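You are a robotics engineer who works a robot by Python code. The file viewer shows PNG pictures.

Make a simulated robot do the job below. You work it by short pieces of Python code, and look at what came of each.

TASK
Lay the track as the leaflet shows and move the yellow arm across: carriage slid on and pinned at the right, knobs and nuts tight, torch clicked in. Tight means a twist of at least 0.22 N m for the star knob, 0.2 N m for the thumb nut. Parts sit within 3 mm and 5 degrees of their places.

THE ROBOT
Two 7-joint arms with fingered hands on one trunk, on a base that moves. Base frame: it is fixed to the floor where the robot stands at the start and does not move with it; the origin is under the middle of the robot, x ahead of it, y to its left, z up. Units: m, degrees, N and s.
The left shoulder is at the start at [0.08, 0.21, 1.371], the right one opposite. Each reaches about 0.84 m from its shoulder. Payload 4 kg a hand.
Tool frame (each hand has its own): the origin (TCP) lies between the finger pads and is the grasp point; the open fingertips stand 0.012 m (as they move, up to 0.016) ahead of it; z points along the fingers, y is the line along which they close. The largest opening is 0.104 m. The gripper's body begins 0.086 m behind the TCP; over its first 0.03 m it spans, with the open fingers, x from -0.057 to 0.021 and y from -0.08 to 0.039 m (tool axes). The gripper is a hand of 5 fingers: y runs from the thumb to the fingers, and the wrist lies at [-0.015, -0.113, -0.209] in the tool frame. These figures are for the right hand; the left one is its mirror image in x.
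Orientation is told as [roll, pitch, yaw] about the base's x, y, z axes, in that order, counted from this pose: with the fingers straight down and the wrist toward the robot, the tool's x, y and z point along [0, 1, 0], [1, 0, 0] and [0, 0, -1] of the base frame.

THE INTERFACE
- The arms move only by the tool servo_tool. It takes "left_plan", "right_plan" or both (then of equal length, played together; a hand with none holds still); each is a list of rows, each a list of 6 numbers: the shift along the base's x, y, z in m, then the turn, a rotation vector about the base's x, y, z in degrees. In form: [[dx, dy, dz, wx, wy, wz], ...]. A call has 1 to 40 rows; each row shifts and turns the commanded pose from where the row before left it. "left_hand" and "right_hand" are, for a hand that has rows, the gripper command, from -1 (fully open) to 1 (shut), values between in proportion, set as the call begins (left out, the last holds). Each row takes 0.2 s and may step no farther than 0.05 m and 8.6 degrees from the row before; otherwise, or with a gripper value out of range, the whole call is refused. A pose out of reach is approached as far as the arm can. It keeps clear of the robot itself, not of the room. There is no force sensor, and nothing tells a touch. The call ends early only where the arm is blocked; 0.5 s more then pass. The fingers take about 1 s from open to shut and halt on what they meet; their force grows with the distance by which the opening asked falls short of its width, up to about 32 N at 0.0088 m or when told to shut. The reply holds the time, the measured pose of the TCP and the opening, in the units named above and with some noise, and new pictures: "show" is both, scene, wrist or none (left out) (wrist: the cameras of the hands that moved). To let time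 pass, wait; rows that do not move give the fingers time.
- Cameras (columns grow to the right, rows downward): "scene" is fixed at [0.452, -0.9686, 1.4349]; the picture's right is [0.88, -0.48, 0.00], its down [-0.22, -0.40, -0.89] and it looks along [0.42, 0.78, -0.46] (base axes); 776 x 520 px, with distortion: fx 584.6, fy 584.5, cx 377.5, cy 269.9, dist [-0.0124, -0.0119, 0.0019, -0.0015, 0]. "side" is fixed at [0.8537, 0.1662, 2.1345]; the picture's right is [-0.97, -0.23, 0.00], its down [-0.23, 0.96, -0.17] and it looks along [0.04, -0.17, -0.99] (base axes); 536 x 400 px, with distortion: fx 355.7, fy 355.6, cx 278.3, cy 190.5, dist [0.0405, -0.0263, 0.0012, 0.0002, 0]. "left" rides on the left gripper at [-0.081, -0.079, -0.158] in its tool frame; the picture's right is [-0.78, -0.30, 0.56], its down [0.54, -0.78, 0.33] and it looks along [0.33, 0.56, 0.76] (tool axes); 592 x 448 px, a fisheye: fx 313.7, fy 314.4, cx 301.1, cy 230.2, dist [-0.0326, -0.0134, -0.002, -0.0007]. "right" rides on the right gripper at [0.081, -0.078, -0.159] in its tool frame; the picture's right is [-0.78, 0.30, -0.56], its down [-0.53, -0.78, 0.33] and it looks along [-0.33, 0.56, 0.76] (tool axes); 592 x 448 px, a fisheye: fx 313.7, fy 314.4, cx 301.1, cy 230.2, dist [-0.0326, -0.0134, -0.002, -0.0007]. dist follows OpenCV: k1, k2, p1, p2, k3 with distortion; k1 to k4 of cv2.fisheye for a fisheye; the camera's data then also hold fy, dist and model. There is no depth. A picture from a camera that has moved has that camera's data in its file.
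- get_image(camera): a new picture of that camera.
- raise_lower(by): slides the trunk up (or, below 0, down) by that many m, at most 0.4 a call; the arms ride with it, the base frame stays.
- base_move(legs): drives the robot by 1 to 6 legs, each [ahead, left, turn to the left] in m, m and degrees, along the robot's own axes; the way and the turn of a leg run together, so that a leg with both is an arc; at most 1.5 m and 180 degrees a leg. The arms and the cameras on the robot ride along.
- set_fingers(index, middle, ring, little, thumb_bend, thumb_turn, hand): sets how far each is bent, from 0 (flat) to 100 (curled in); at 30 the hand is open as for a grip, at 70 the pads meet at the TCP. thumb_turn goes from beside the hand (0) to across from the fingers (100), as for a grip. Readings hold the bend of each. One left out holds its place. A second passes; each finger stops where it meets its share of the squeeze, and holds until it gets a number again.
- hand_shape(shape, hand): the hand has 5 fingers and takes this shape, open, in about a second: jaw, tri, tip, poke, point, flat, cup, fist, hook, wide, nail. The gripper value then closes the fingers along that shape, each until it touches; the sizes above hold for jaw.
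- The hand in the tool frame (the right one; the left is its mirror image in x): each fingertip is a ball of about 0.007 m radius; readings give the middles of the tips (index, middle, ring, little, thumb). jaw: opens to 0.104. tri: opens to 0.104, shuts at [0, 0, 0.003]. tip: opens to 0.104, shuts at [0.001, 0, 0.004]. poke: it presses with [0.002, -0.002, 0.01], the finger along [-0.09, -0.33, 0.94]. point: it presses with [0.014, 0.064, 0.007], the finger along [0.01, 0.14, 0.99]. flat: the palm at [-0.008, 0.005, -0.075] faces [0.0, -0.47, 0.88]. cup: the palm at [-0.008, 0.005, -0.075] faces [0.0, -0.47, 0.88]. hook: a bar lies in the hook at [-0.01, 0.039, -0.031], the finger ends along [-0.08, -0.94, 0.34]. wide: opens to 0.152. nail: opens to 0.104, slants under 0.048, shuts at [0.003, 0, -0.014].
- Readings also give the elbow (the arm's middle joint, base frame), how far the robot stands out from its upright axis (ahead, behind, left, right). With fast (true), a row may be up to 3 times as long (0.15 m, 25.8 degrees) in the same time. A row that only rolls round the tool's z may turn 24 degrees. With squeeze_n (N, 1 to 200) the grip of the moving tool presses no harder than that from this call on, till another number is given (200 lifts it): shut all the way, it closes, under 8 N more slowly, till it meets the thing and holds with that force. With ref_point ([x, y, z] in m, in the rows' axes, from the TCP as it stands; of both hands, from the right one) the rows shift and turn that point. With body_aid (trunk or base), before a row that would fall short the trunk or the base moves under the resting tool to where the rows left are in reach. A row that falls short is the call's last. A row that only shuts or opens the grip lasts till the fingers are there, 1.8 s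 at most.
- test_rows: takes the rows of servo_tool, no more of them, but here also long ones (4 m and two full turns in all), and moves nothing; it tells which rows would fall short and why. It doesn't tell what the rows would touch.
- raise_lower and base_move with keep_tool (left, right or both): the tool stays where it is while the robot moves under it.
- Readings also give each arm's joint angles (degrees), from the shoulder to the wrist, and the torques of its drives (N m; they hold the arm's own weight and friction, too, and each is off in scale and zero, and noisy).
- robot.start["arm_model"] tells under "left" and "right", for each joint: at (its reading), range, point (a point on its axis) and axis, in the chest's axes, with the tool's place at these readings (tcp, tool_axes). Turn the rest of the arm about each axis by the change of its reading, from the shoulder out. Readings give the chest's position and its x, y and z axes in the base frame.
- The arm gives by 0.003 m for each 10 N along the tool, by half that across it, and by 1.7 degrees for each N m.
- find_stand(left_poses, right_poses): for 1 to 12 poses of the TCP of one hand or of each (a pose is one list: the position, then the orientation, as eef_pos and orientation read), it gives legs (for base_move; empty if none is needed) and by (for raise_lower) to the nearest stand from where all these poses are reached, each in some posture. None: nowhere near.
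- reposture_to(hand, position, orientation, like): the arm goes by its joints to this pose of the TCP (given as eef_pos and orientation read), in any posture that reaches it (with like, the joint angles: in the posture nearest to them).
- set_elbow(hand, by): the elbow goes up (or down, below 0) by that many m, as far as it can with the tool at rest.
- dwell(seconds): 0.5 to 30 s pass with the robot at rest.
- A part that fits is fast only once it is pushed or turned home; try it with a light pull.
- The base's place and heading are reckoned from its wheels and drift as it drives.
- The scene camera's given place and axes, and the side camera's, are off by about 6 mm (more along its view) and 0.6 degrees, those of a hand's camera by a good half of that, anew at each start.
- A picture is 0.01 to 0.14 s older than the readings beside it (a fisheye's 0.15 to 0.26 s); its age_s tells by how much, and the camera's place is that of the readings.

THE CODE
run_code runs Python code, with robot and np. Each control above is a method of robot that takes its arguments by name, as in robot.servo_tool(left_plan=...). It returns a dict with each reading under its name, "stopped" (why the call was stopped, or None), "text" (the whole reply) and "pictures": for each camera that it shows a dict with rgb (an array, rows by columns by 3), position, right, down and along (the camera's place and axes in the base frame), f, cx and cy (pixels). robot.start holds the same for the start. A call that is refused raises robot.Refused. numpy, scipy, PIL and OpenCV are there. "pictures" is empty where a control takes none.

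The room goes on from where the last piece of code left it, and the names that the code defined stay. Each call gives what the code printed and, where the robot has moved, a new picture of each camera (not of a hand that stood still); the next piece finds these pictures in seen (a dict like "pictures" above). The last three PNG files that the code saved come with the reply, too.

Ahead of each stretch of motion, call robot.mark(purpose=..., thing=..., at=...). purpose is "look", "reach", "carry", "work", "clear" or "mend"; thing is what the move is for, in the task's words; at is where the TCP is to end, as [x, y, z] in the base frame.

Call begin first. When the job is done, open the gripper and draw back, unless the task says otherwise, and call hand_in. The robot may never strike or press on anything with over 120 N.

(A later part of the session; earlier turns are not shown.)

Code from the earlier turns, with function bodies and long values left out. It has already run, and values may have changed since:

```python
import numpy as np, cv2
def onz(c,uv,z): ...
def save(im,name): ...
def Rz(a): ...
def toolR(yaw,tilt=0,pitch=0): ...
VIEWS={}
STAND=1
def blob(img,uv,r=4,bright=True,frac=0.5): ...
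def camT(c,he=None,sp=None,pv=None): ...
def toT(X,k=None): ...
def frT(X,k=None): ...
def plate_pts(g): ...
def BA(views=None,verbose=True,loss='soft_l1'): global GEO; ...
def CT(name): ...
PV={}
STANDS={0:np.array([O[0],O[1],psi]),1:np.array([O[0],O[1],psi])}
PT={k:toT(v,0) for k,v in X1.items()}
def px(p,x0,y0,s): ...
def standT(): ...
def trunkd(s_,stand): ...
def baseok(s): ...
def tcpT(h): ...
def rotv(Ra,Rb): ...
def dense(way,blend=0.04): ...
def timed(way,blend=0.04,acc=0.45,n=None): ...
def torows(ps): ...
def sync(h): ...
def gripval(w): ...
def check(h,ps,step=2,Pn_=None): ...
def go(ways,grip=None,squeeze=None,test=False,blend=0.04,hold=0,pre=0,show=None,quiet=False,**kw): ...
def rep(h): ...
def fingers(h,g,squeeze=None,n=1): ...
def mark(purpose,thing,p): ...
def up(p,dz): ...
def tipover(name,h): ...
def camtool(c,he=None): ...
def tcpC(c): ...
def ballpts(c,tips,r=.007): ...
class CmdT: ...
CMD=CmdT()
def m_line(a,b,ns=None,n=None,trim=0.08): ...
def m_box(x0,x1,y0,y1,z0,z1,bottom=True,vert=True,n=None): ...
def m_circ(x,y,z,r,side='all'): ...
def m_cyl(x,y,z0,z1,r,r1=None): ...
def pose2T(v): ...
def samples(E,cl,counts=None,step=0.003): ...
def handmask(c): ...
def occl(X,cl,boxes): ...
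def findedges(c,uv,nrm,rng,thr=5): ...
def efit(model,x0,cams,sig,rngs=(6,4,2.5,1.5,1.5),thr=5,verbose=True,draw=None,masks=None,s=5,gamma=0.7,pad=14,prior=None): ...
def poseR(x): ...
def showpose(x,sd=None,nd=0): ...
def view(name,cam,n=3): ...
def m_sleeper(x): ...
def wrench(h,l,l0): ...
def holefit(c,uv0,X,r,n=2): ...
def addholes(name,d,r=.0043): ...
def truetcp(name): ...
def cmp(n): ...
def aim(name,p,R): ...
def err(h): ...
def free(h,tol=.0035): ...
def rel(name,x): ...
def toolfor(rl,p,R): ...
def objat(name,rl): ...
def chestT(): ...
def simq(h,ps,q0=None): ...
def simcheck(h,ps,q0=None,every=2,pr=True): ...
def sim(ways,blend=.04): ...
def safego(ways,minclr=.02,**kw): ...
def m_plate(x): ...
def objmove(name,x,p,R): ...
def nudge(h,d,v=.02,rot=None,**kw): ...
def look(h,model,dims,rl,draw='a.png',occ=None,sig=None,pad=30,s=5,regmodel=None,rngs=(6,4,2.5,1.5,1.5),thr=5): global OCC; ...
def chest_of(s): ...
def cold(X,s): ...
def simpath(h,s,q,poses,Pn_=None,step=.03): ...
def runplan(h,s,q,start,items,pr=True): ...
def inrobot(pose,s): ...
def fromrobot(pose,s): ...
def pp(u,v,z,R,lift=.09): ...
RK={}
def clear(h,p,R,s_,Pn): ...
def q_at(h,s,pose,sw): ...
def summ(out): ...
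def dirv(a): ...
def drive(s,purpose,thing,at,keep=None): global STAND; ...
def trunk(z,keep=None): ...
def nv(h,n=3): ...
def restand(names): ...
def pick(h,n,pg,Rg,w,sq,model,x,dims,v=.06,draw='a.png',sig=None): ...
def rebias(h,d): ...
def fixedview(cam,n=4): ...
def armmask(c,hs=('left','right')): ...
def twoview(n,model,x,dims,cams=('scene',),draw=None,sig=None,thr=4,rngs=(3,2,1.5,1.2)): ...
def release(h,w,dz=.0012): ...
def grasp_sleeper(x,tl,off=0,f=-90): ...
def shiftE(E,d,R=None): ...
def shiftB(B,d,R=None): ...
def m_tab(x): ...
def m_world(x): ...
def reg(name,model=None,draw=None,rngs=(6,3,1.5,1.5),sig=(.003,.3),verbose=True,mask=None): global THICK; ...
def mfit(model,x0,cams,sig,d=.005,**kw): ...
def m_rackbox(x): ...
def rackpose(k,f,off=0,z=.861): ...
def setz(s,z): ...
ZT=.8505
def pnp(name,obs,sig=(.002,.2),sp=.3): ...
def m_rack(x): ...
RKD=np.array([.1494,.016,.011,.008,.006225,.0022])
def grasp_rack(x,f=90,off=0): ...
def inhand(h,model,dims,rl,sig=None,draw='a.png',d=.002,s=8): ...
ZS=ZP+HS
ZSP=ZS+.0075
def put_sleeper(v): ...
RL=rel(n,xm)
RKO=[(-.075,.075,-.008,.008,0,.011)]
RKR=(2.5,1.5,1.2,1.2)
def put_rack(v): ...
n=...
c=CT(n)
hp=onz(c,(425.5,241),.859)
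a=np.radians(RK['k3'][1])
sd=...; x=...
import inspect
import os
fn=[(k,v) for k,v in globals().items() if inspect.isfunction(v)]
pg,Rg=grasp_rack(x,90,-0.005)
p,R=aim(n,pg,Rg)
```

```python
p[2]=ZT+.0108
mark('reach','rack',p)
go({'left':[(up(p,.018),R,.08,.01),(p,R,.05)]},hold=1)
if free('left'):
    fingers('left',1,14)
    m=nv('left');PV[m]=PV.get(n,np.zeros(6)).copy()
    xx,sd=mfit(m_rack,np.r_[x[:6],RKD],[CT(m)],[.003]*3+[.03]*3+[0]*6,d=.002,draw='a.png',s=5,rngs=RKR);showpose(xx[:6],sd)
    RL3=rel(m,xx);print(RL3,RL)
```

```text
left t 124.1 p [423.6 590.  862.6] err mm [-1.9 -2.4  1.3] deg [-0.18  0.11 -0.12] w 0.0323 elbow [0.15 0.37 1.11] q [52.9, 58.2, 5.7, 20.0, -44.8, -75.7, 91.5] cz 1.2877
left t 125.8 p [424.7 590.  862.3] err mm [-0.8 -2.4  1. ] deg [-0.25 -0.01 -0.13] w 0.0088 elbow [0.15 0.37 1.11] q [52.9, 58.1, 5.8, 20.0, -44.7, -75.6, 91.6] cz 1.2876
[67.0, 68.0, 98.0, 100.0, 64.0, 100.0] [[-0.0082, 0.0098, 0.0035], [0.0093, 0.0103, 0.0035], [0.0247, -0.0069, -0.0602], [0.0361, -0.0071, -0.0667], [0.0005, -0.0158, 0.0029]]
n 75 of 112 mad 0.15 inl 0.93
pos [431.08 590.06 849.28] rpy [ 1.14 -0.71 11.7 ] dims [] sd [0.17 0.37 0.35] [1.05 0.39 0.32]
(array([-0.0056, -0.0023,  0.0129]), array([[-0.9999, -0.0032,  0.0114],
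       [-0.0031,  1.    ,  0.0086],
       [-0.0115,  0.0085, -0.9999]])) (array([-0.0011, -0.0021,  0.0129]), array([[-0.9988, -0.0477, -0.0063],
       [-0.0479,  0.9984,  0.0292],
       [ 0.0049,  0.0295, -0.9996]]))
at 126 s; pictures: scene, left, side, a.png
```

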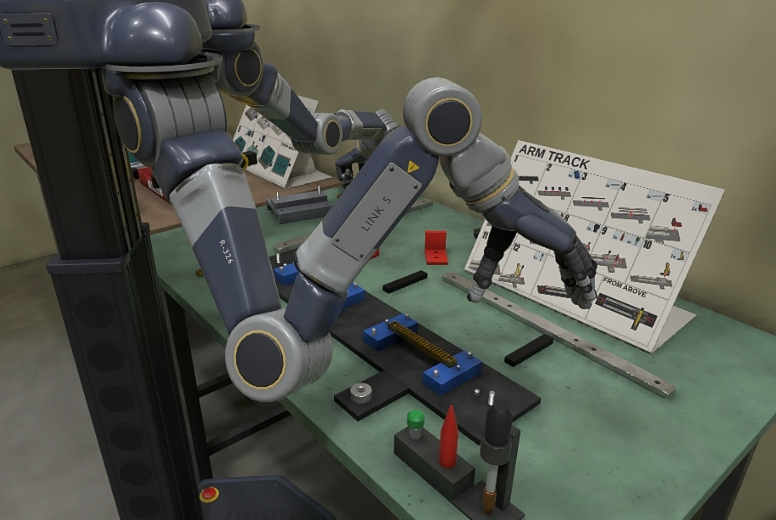

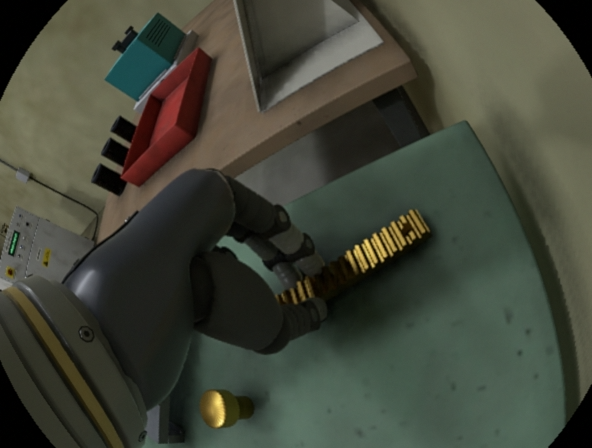

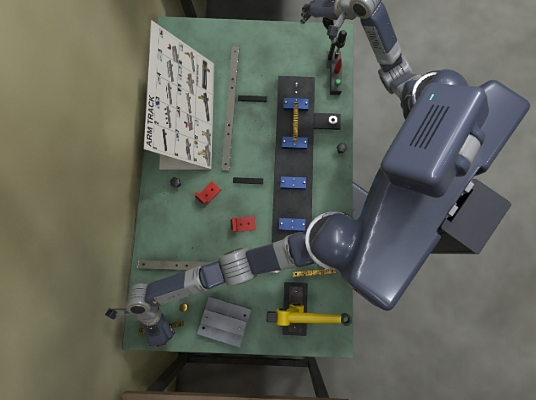

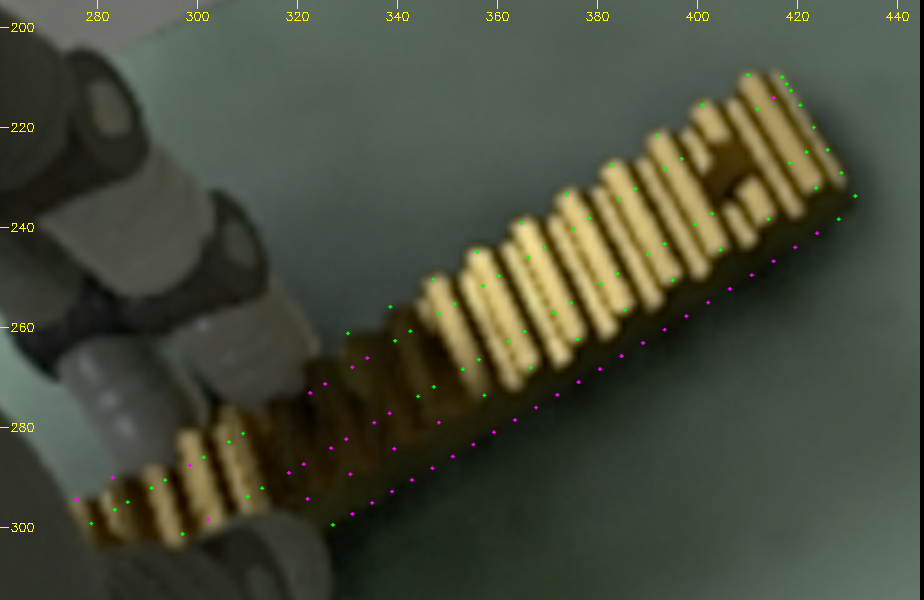

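```python
RL=RL3
pt,Rt=toolfor(RL,np.array([0,0,ZSP+.006]),Rz(-np.pi/2));print(pt,Rt,ZSP,ZS)
mark('carry','rack',pt)
trunk(1.34)
Rh=Rt
W={'left':[(np.array([.41,.56,.955]),CMD['left'][1],.15),(np.array([.2,.14,.955]),toolR(25,0,2),.3),(np.array([.08,.0,.935]),Rh,.2),(up(pt,.012),Rh,.1,.012),(pt,Rh,.05)]}
S=sim(W)
```

```text
[0.0021 0.0055 0.9097] [[-0.0032  1.      0.0085]
 [ 0.9999  0.0031  0.0115]
 [ 0.0114  0.0086 -0.9999]] 0.8907 0.8832000000000001
chest [0.5807, -0.0413, 1.34] [array([-0.0015, -0.0009, -0.0017]), array([ 0.001 ,  0.0021, -0.0001])]
 sim: min clr 0.031 at row 0 elbow [0.15 0.36 1.16] | min margin 9 at 18 [ -17.    3.  -47.  101.  -36. -106.   89.] | max err 0.0001 | end [ -16.    3.  -47.   99.  -36. -105.   90.] [-0.07  0.3   1.04]
at 127 s; pictures: scene, right, left, side
```

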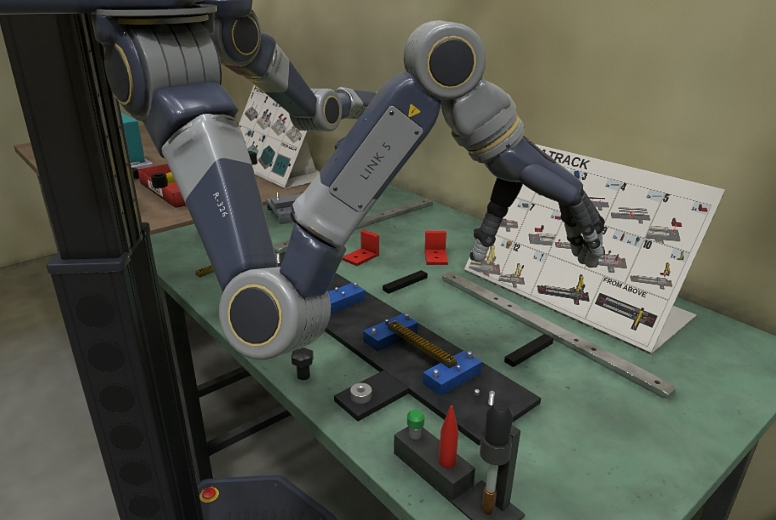

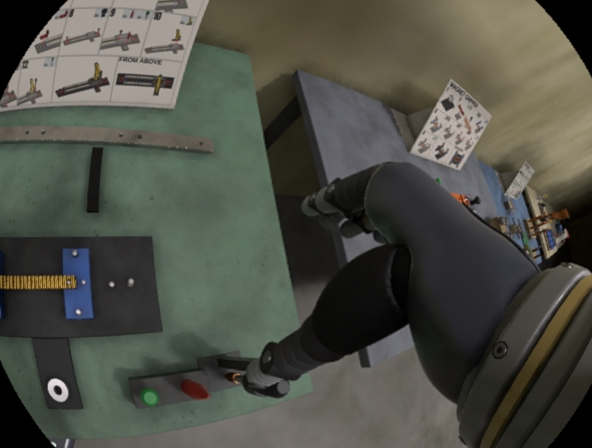

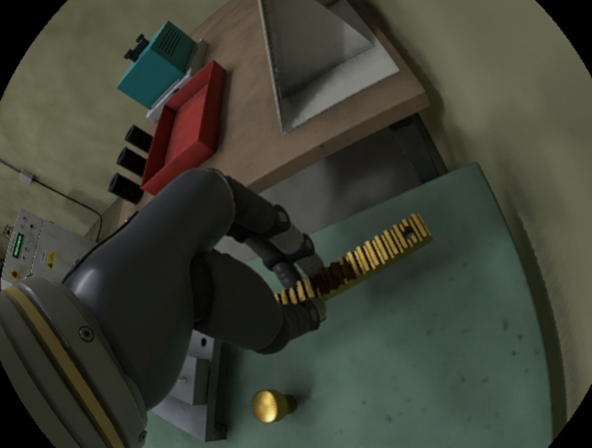

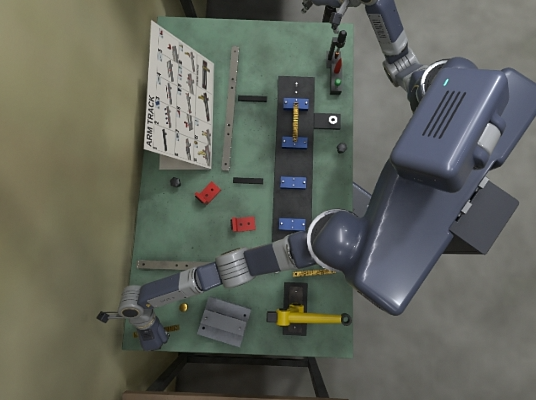

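```python
safego(W,hold=3)
n,x=look('left',m_rack,RKD,RL,draw='both',occ=RKO,rngs=RKR)
x2=twoview(n,m_rack,x,RKD,draw='b.png',rngs=RKR[-3:])
```

```text
sim: min clr 0.031 at row 0 elbow [0.15 0.36 1.16] | min margin 9 at 18 [ -17.    3.  -47.  101.  -36. -106.   89.] | max err 0.0001 | end [ -16.    3.  -47.   99.  -36. -105.   90.] [-0.07  0.3   1.04]
Traceback (most recent call last):
  File "code87", line 1, in <module>
    safego(W,hold=3)
    ~~~~~~^^^^^^^^^^
  File "code33", line 8, in safego
    return go(ways,**kw)
Refused: row 4 steps farther than a row can; nothing moved
at 127 s; pictures: scene, side
```

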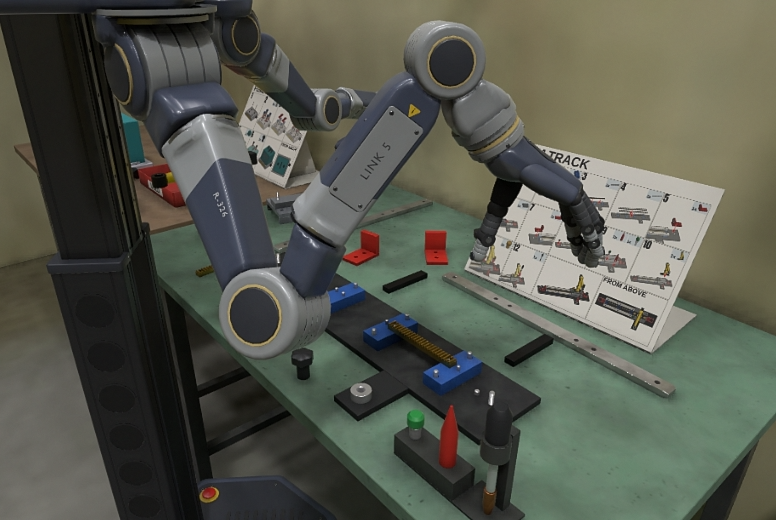

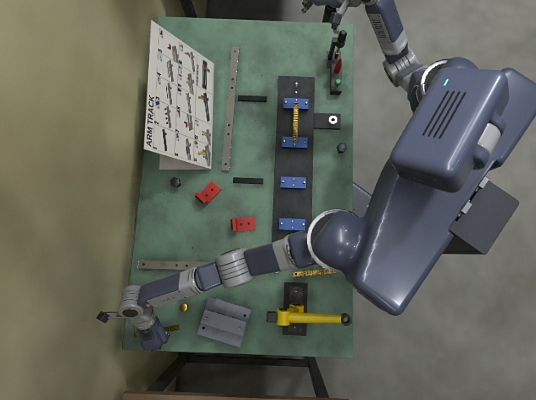

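```python
W={'left':[(np.array([.41,.56,.955]),CMD['left'][1],.15),(np.array([.2,.14,.955]),toolR(25,0,2),.235),(np.array([.08,.0,.935]),Rh,.2),(up(pt,.012),Rh,.1,.012),(pt,Rh,.05)]}
safego(W,hold=3)
n,x=look('left',m_rack,RKD,RL,draw='both',occ=RKO,rngs=RKR)
x2=twoview(n,m_rack,x,RKD,draw='b.png',rngs=RKR[-3:])
```

```text
sim: min clr 0.031 at row 0 elbow [0.15 0.36 1.16] | min margin 9 at 20 [ -17.    3.  -47.  101.  -36. -106.   89.] | max err 0.0001 | end [ -16.    3.  -47.   99.  -36. -105.   90.] [-0.07  0.3   1.04]
left t 132.8 p [  0.1   6.  910.8] err mm [-2.   0.5  1.1] deg [0.04 0.09 0.26] w 0.0087 elbow [-0.07  0.3   1.04] q [-20.2, 2.4, -43.2, 99.8, -36.7, -105.2, 89.7] cz 1.3404
n 451 of 466 mad 0.1 inl 0.92
L44 [  0.2   3.6 909.5] cmd [1.9 1.9 0.1] [-0.15  0.28 -0.21] cam [0.5 1.5 2.6] [0.06 0.35 0.09] read [-0.1  2.4  1.3] [-0.11  0.37  0.05]
n 66 of 109 mad 0.33 inl 0.68
pos [ -1.73  -1.95 896.43] rpy [  0.06   1.32 -88.98] dims [] sd [0.47 0.22 0.42] [1.44 0.62 0.46]
 slip mm [-0.   0.1  0.1] deg [ 0.2  1.2 -0.8] torq [0.51, 4.58, -0.01, 5.5, -1.05, 0.16, -0.08]
n 135 of 199 mad 0.44 inl 0.65
pos [ -1.86  -1.73 896.21] rpy [ -0.45   1.95 -88.49] dims [] sd [0.39 0.13 0.32] [1.21 0.36 0.37]
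at 133 s; pictures: scene, left, side, r.png, a.png, b.png
```

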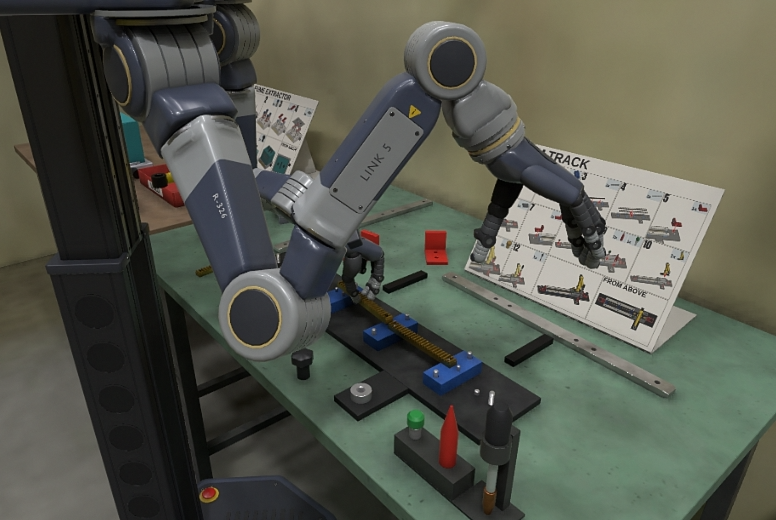

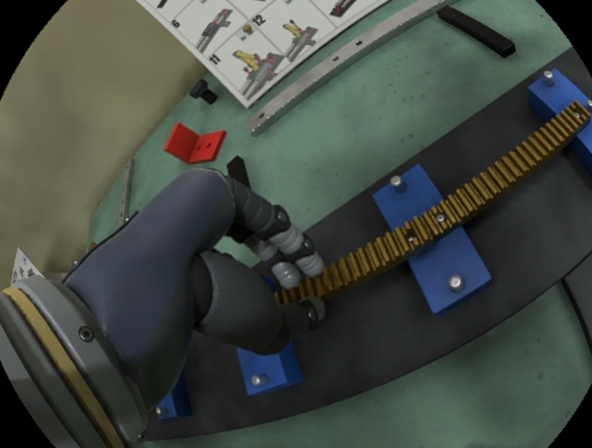

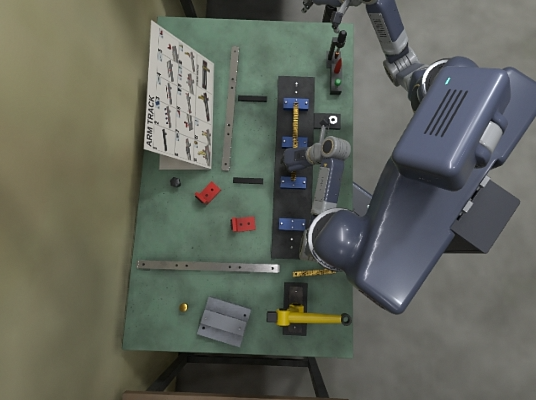

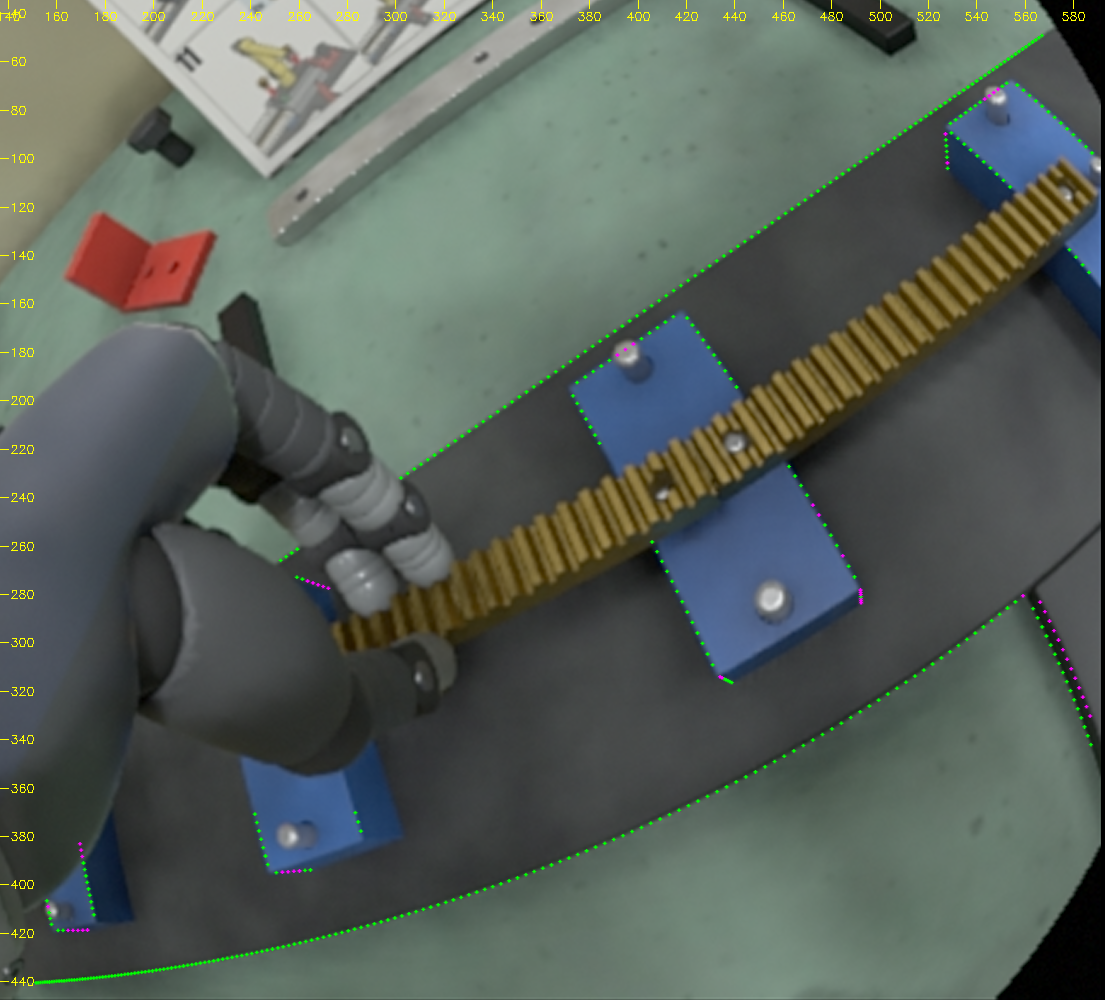

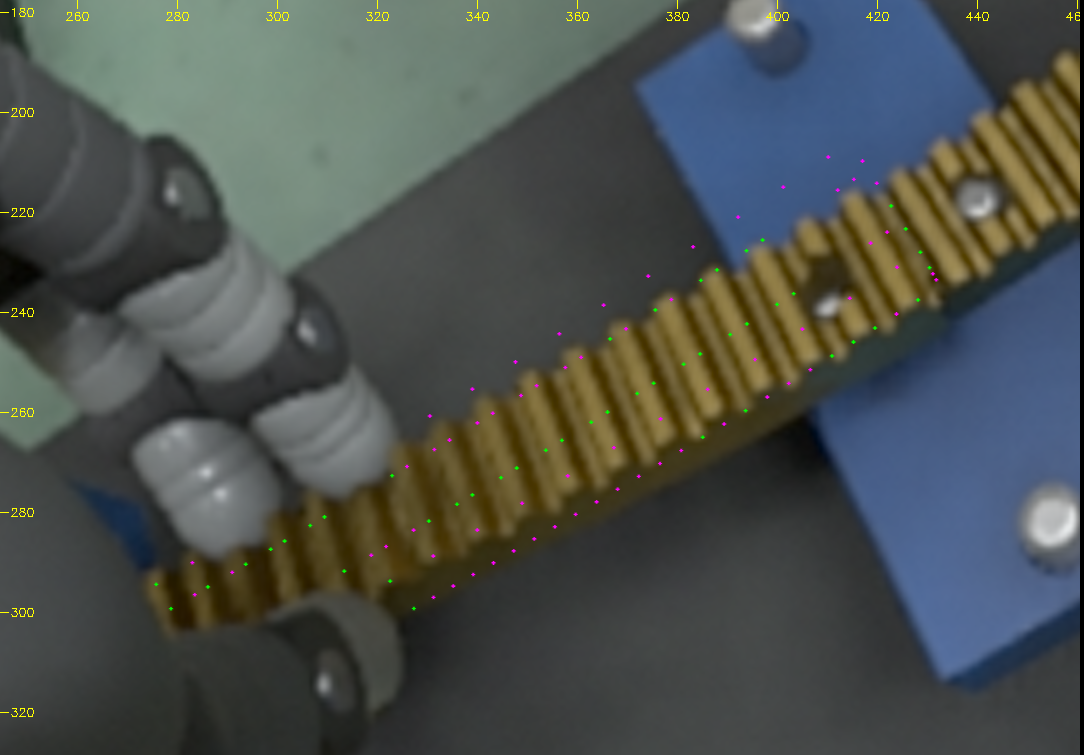

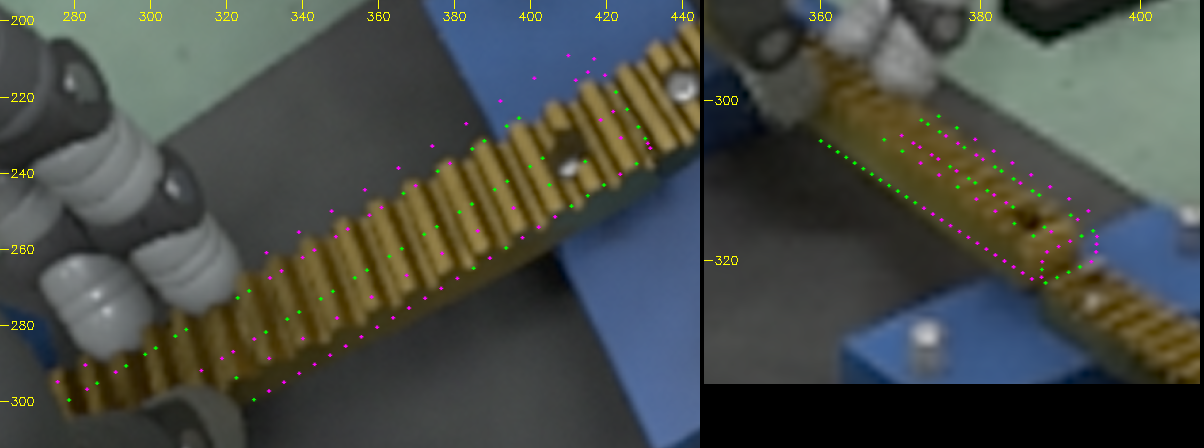

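```python
def multifit(model,x0,dims,cams,starts,sig=None,masks=None,draw='a.png',s=6,**kw):
    sig=(sig or [.002]*3+[.04]*3)+[0]*len(dims);best=[]
    for d in starts:
        xs=np.r_[np.array(x0[:6])+np.r_[np.array(d[:3])/1000,np.radians(d[3:])],dims]
        try: x,sd=efit(model,xs,cams,sig,verbose=False,masks=masks,**kw)
        except Exception as e: continue
        best.append((LASTINL,x))
    best.sort(key=lambda b:-b[0])
    for b in best[:4]: print(round(b[0],1),(b[1][:3]*1000).round(1),np.degrees(b[1][3:6]).round(1))
    kw['rngs']=(1.5,1.2)
    x,sd=efit(model,best[0][1],cams,sig,masks=masks,draw=draw,s=s,**kw);showpose(x[:6],sd);return x
cs=fixedview('scene')
x0=objat(n,RL)
x2=multifit(m_rack,x0,RKD,[CT(n),cs],[(0,0,0,0,p_,y_) for p_ in(0,2,4,6) for y_ in(-4,-2,0,2)],masks=[handmask(CT(n)),armmask(cs)],rngs=RKR,s=8,thr=4)
r=rel(n,x2);print(((r[0]-RL[0])*1000).round(1),np.degrees(rotv(RL[1],r[1])).round(1))
```

```text
151.1 [ -2.2  -1.8 896.8] [ -1.7   2.2 -92.6]
151.1 [ -2.2  -1.8 896.8] [ -1.7   2.2 -92.6]
151.1 [ -2.2  -1.8 896.8] [ -1.7   2.1 -92.6]
150.3 [ -2.2  -1.8 896.8] [ -1.8   2.3 -92.5]
n 181 of 193 mad 0.21 inl 0.9
pos [ -2.28  -1.81 896.84] rpy [ -2.03   2.21 -92.61] dims [] sd [0.23 0.11 0.31] [0.7  0.33 0.22]
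[ 0.1 -0.4 -0.3] [2.2 2.1 2.8]
at 133 s; pictures: a.png
```

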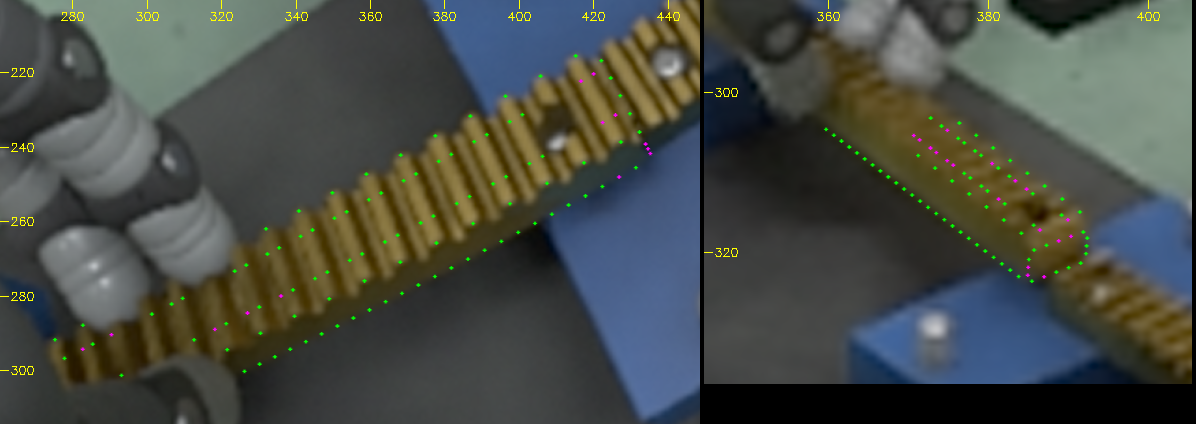

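```python
Rk=Rz(-np.pi/2)
p,R=objmove(n,x2,np.array([0,0.0002,ZSP+.002]),Rk);RL=rel(n,x2)
mark('carry','rack',up(p,-.009))
go({'left':[(up(p,.004),R,.03,.003),(p,R,.02)]},hold=3)
n,x=look('left',m_rack,RKD,RL,draw=None,occ=RKO,rngs=RKR)
cs=fixedview('scene')
x2=multifit(m_rack,x,RKD,[CT(n),cs],[(0,0,0,0,p_,y_) for p_ in(-1,0,1) for y_ in(-1.5,0,1.5)],masks=[handmask(CT(n)),armmask(cs)],rngs=RKR,s=8,thr=4)
```

```text
left t 134.5 p [  3.    6.9 906. ] err mm [-0.7 -1.2  0.6] deg [ 0.35 -0.08 -0.05] w 0.0087 elbow [-0.07  0.31  1.04] q [-20.5, 0.8, -43.4, 99.1, -39.7, -103.8, 93.6] cz 1.3404
n 411 of 427 mad 0.1 inl 0.94
L45 [  3.8   6.9 905.5] cmd [-0.1  1.2 -0.1] [-0.4   0.45  0.11] cam [ 0.2 -1.5  1.5] [ 0.05  0.36 -0.  ] read [-0.7 -0.1  0.5] [-0.05  0.38  0.05]
n 94 of 107 mad 0.14 inl 1.0
pos [  2.33   1.43 892.16] rpy [ -0.34   0.48 -89.98] dims [] sd [0.27 0.18 0.35] [0.75 0.5  0.3 ]
 slip mm [0.4 0.3 0.8] deg [ 0.5  0.3 -0.4] torq [0.36, 4.57, -0.09, 5.38, -1.01, 0.04, -0.07]
148.3 [  2.2   1.4 892.3] [ -0.5   0.5 -89.9]
148.3 [  2.2   1.4 892.3] [ -0.5   0.5 -89.9]
148.3 [  2.2   1.4 892.3] [ -0.5   0.5 -90. ]
148.3 [  2.2   1.4 892.3] [ -0.5   0.5 -90. ]
n 174 of 187 mad 0.17 inl 0.92
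pos [  2.22   1.38 892.33] rpy [ -0.53   0.48 -89.97] dims [] sd [0.23 0.1  0.28] [0.71 0.31 0.23]
at 135 s; pictures: scene, left, side, a.png
```

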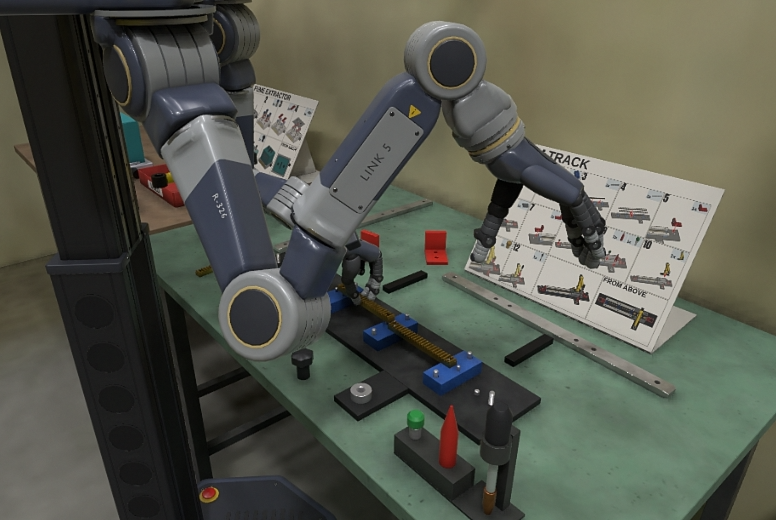

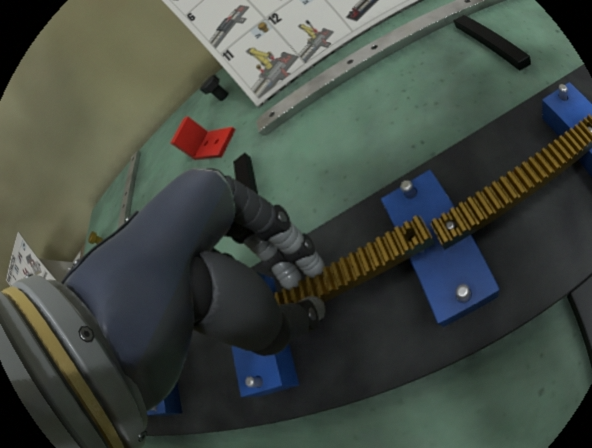

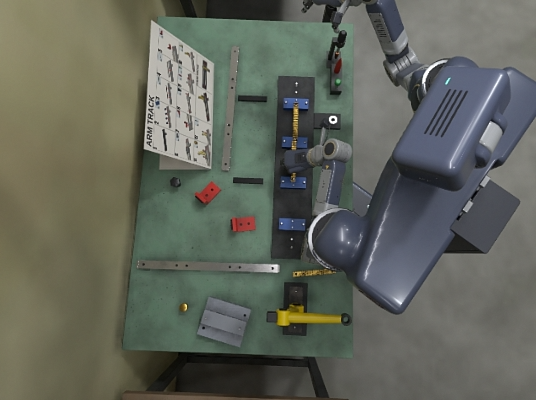

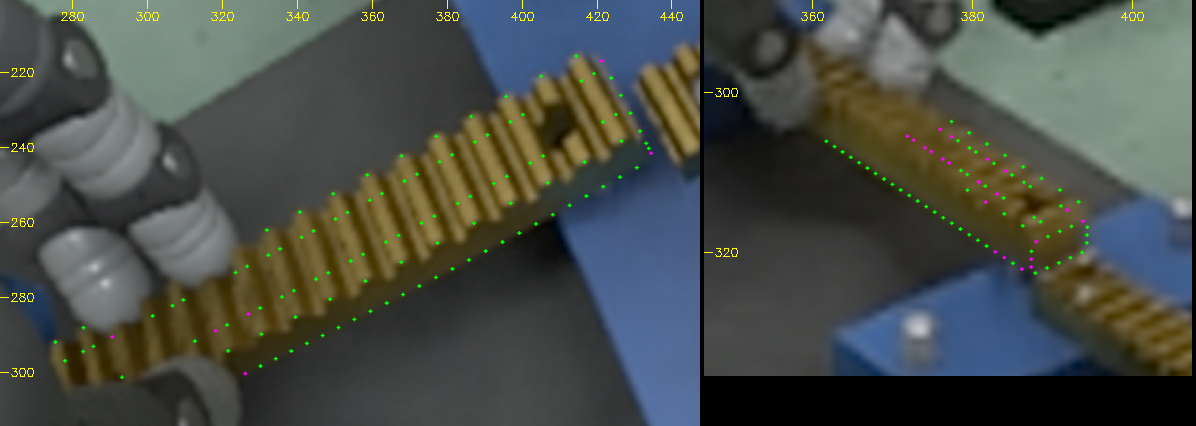

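```python
RL=rel(n,x2)
p,R=CMD['left']
go({'left':[(p+np.array([-.0018,-.0011,-.0003]),R,.015)]},hold=3)
n,x=look('left',m_rack,RKD,RL,draw=None,occ=RKO,rngs=RKR)
x2=twoview(n,m_rack,x,RKD,draw='a.png',rngs=RKR[-3:])
```

```text
left t 135.4 p [  0.5   6.  905. ] err mm [-1.5 -1.  -0.1] deg [ 0.35 -0.08 -0.05] w 0.0086 elbow [-0.07  0.31  1.04] q [-20.8, 1.1, -43.7, 98.8, -39.4, -104.1, 94.2] cz 1.3404
n 411 of 425 mad 0.1 inl 0.94
L46 [  1.7   6.  904.6] cmd [0.2 1.  0.4] [-0.43  0.41  0.08] cam [-0.3 -0.7 -0.3] [-0.08  0.4  -0.07] read [-1.2  0.   0.4] [-0.07  0.33  0.03]
n 95 of 108 mad 0.12 inl 0.95
pos [  0.18   0.57 891.25] rpy [ -0.23   1.13 -89.89] dims [] sd [0.27 0.17 0.35] [0.76 0.51 0.3 ]
 slip mm [0.1 0.1 0.2] deg [-0.4  0.6 -0. ] torq [0.35, 4.76, 0.41, 5.21, -1.07, 0.08, -0.08]
n 183 of 190 mad 0.14 inl 0.93
pos [  0.19   0.59 891.34] rpy [ -0.23   1.27 -89.87] dims [] sd [0.22 0.1  0.28] [0.69 0.31 0.22]
at 135 s; pictures: scene, side, a.png
```

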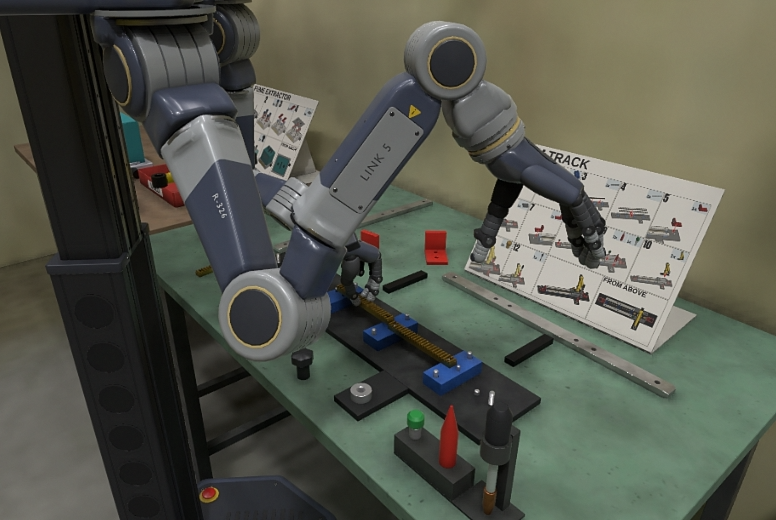

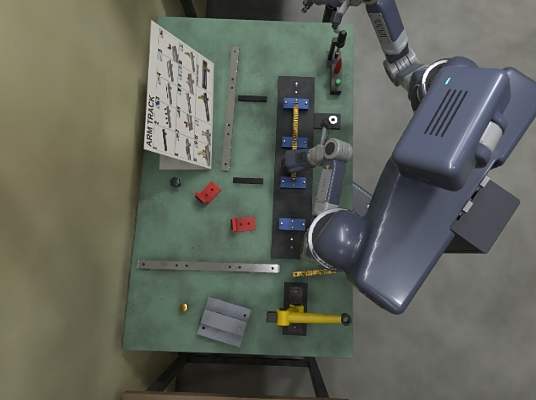

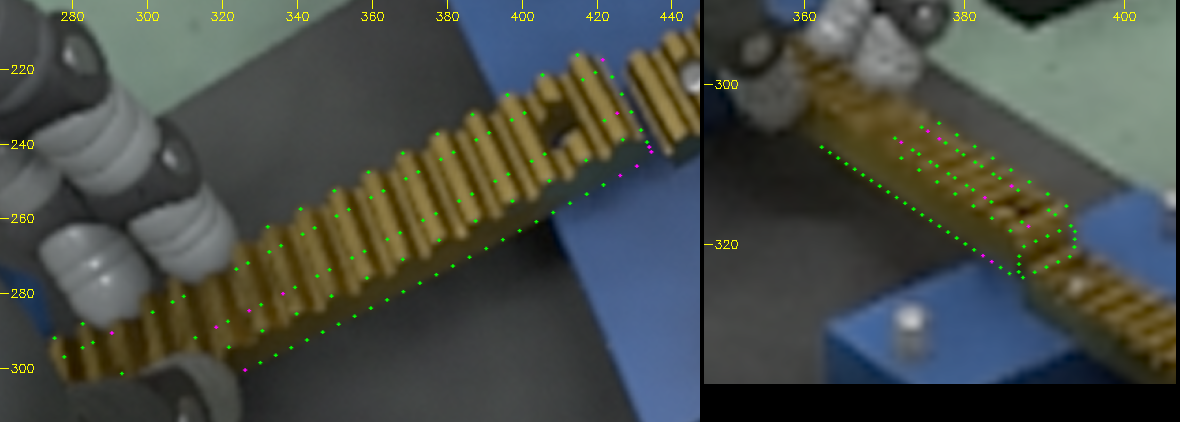

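```python
RL=rel(n,x2)
nudge('left',[-.1,-.3,-4.0],v=.015,hold=3)
n,x=look('left',m_rack,RKD,RL,draw=None,occ=RKO,rngs=RKR)
cs=fixedview('scene')
x2=multifit(m_rack,x,RKD,[CT(n),cs],[(0,0,0,0,p_,y_) for p_ in(-2,0,2) for y_ in(-1.5,0,1.5)],masks=[handmask(CT(n)),armmask(cs)],rngs=RKR,s=8,thr=4)
```

```text
left t 136.5 p [  1.7   5.7 901.9] err mm [-0.1 -1.   0.8] deg [ 0.35 -0.08 -0.05] w 0.0086 elbow [-0.07  0.31  1.04] q [-20.7, 0.9, -43.6, 98.2, -39.5, -103.4, 94.5] cz 1.3404
n 403 of 418 mad 0.09 inl 0.94
L47 [  1.9   6.  900.9] cmd [-0.1  0.7  0.1] [-0.44  0.44  0.1 ] cam [ 0.5 -1.4  1. ] [-0.12  0.35  0.05] read [-0.2 -0.3  1. ] [-0.09  0.36  0.05]
n 100 of 108 mad 0.13 inl 0.96
pos [  0.48   0.65 887.42] rpy [ -0.11   1.31 -90.05] dims [] sd [0.26 0.18 0.35] [0.73 0.52 0.29]
 slip mm [0.1 0.  0.2] deg [-0.1  0.   0.2] torq [0.24, 4.45, 0.05, 5.5, -1.08, 0.06, -0.05]
154.4 [  0.4   0.6 887.6] [ -0.1   1.2 -90.1]
153.7 [  0.4   0.6 887.6] [ -0.2   1.4 -90. ]
153.5 [  0.4   0.6 887.6] [ -0.1   1.2 -90.1]
152.6 [  0.4   0.6 887.6] [ -0.2   1.5 -90. ]
n 183 of 192 mad 0.16 inl 0.89
pos [  0.41   0.55 887.63] rpy [ -0.12   1.17 -90.14] dims [] sd [0.22 0.11 0.28] [0.7  0.34 0.23]
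at 137 s; pictures: scene, left, side, a.png
```

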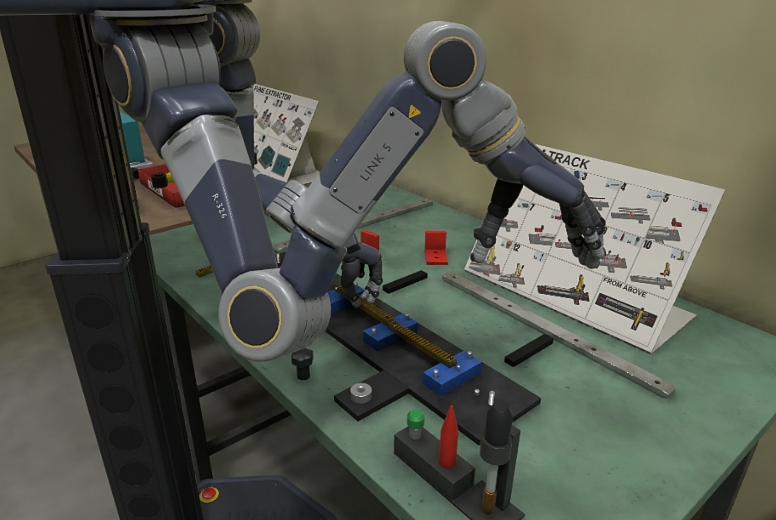

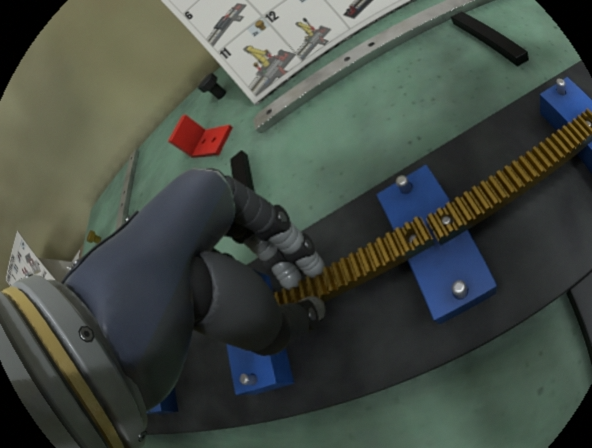

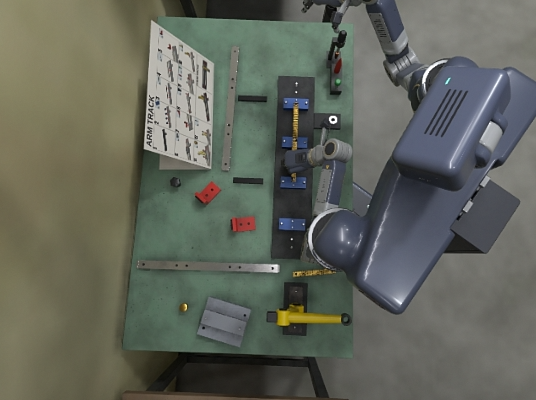

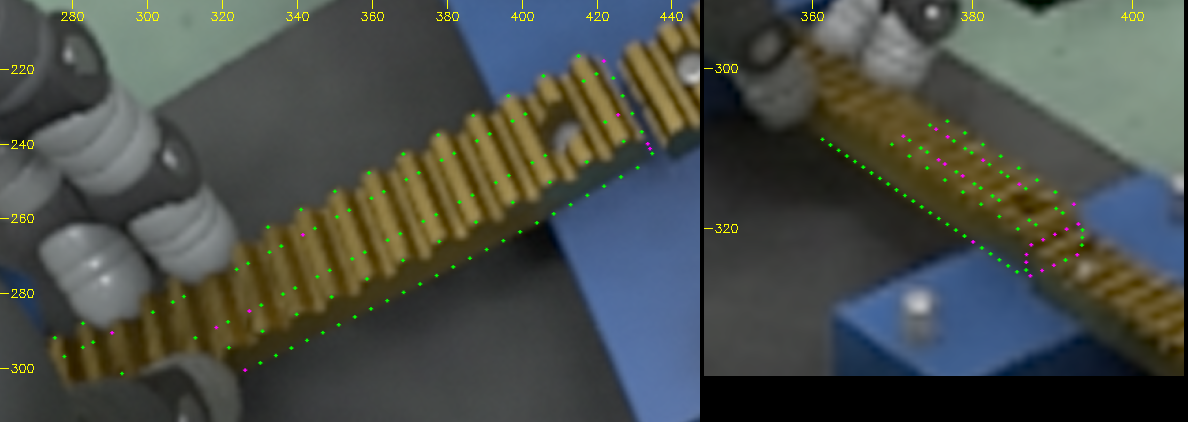

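```python
RL=rel(n,x2)
nudge('left',[0,-.1,-5.6],v=.02,hold=2)
n,x=look('left',m_rack,RKD,RL,draw='a.png',occ=RKO,rngs=RKR)
if x[2]<ZS+.0012:
    mark('clear','rack',up(CMD['left'][0],.04))
    release('left',.034);put_rack(0);print('released')
print([j['range'] for j in robot.start['arm_model']['left']['joints']] if 'joints' in robot.start['arm_model']['left'] else robot.start['arm_model']['left'])
print({k:np.round(v,4) for k,v in PT.items()})
```

```text
left t 137.4 p [  1.4   5.5 897.2] err mm [-0.4 -1.1  1.7] deg [-0.06  0.2  -0.07] w 0.0085 elbow [-0.08  0.31  1.04] q [-20.6, 0.5, -43.3, 97.6, -39.3, -102.3, 95.0] cz 1.3405
n 396 of 408 mad 0.1 inl 0.94
L48 [  1.7   5.5 896.4] cmd [ 0.2  1.1 -1. ] [-0.11  0.16  0.06] cam [-0.1 -0.9  0.6] [-0.    0.34  0.01] read [-0.3  0.   0.8] [-0.17  0.36 -0.01]
n 100 of 113 mad 0.14 inl 0.96
pos [  0.21   0.11 883.45] rpy [  0.41   0.14 -89.68] dims [] sd [0.24 0.16 0.32] [0.72 0.51 0.29]
 slip mm [ 0.1  0.2 -0.3] deg [-0.8 -0.7 -0.4] torq [0.18, 3.82, -0.04, 4.24, -0.6, 0.15, -0.08]
released
{'at': [-4.14, 29.87, -1.13, 121.1, -2.88, -113.98, 3.25], 'range': [[-107.0, 107.0], [-66.0, 124.0], [-147.0, 147.0], [2.0, 147.0], [-164.0, 164.0], [-115.0, 115.0], [-172.0, 172.0]], 'point': [[0.0763, 0.2103, 0.0702], [0.0765, 0.2103, 0.0002], [0.1214, 0.2071, -0.0777], [0.2089, 0.2011, -0.2695], [0.2376, 0.1976, -0.1758], [0.3356, 0.1871, 0.0028], [0.378, 0.1871, -0.0529]], 'axis': [[-0.0026, 0.0002, 1.0], [-0.0722, -0.9974, 0.0], [-0.4989, 0.0361, 0.8659], [-0.0892, -0.996, -0.0098], [-0.4804, 0.0516, -0.8755], [-0.0452, -0.9984, -0.034], [-0.605, 0.0002, 0.7962]], 'slides': [False, False, False, False, False, False, False], 'tcp': [0.4499, 0.172, -0.206], 'tool_axes': [[0.0001, 1.0, -0.0002], [1.0, -0.0001, 0.004], [0.004, -0.0002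, -1.0]]}
{'P1n': array([-0.0379,  0.2249,  0.8935]), 'P1f': array([0.0379, 0.2249, 0.8935]), 'P2n': array([-0.0379,  0.075 ,  0.8935]), 'P2f': array([0.0379, 0.075 , 0.8935]), 'P3n': array([-0.0379, -0.075 ,  0.8935]), 'P3f': array([ 0.0379, -0.075 ,  0.8935]), 'P4n': array([-0.0379, -0.2249,  0.8935]), 'P4f': array([ 0.0379, -0.2249,  0.8935]), 'sL': array([0.    , 0.2767, 0.8688]), 'sR': array([ 0.    , -0.2767,  0.8688]), 'stL': array([0.    , 0.3047, 0.8838]), 'stR': array([ 0.    , -0.3047,  0.8838]), 'bush': array([-0.1398, -0.1692,  0.8762]), 'plLn': array([-0.0689,  0.3438,  0.8605]), 'plLf': array([0.0699, 0.3441, 0.8607]), 'plRf': array([ 0.0703, -0.3439,  0.8606]), 'blA1': array([0.2817, 0.2382, 0.8726]), 'blA2': array([0.3533, 0.2634, 0.8726]), 'blB1': array([0.4236, 0.2086, 0.8726]), 'blB2': array([0.4959, 0.1861, 0.8726]), 'blC1': array([0.4537, 0.2621, 0.8726]), 'blC2': array([0.4522, 0.3377, 0.8726]), 'blD1': array([0.4269, 0.4972, 0.8726]), 'blD2': array([0.502 , 0.5046, 0.8726]), 'rA1': array([0.1553, 0.227 , 0.8582]), 'rA2': array([0.1829, 0.231 , 0.8582]), 'rB1': array([0.2946, 0.1085, 0.8583]), 'rB2': array([0.3126, 0.1298, 0.8583]), 'railA1': array([0.0633, 0.3796, 0.8624]), 'railA2': array([0.1783, 0.3803, 0.8625]), 'railA3': array([0.2132, 0.3804, 0.8624]), 'railA4': array([0.3633, 0.3809, 0.8624]), 'railA5': array([0.3985, 0.3812, 0.8624]), 'railA6': array([0.5137, 0.3817, 0.8625]), 'railB1': array([0.2512, 0.0115, 0.8624]), 'railB2': array([ 0.249 , -0.1036,  0.8625]), 'railB3': array([ 0.2483, -0.1385,  0.8624]), 'railB4': array([ 0.2455, -0.2884,  0.8624]), 'railB5': array([ 0.2451, -0.3231,  0.8624]), 'carh': array([0.15  , 0.5363, 0.8789]), 'cars1': array([0.1619, 0.5726, 0.9154]), 'cars2': array([0.2742, 0.5432, 0.9158]), 'spike': array([-0.1497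, -0.3591,  0.9747]), 'green': array([-0.151 , -0.3   ,  0.9184]), 'torch': array([-0.1501, -0.4291,  1.0191]), 'knob1': array([-0.1706, -0.0579,  0.8935]), 'nut1': array([-0.1611,  0.2163,  0.8805]), 'nut2': array([0.3576, 0.5168, 0.8804]), 'armpin': array([-0.0193,  0.4523,  0.8789]), 'railB6': array([ 0.2425, -0.4384,  0.8624])}
at 138 s; pictures: scene, left, side, a.png
```

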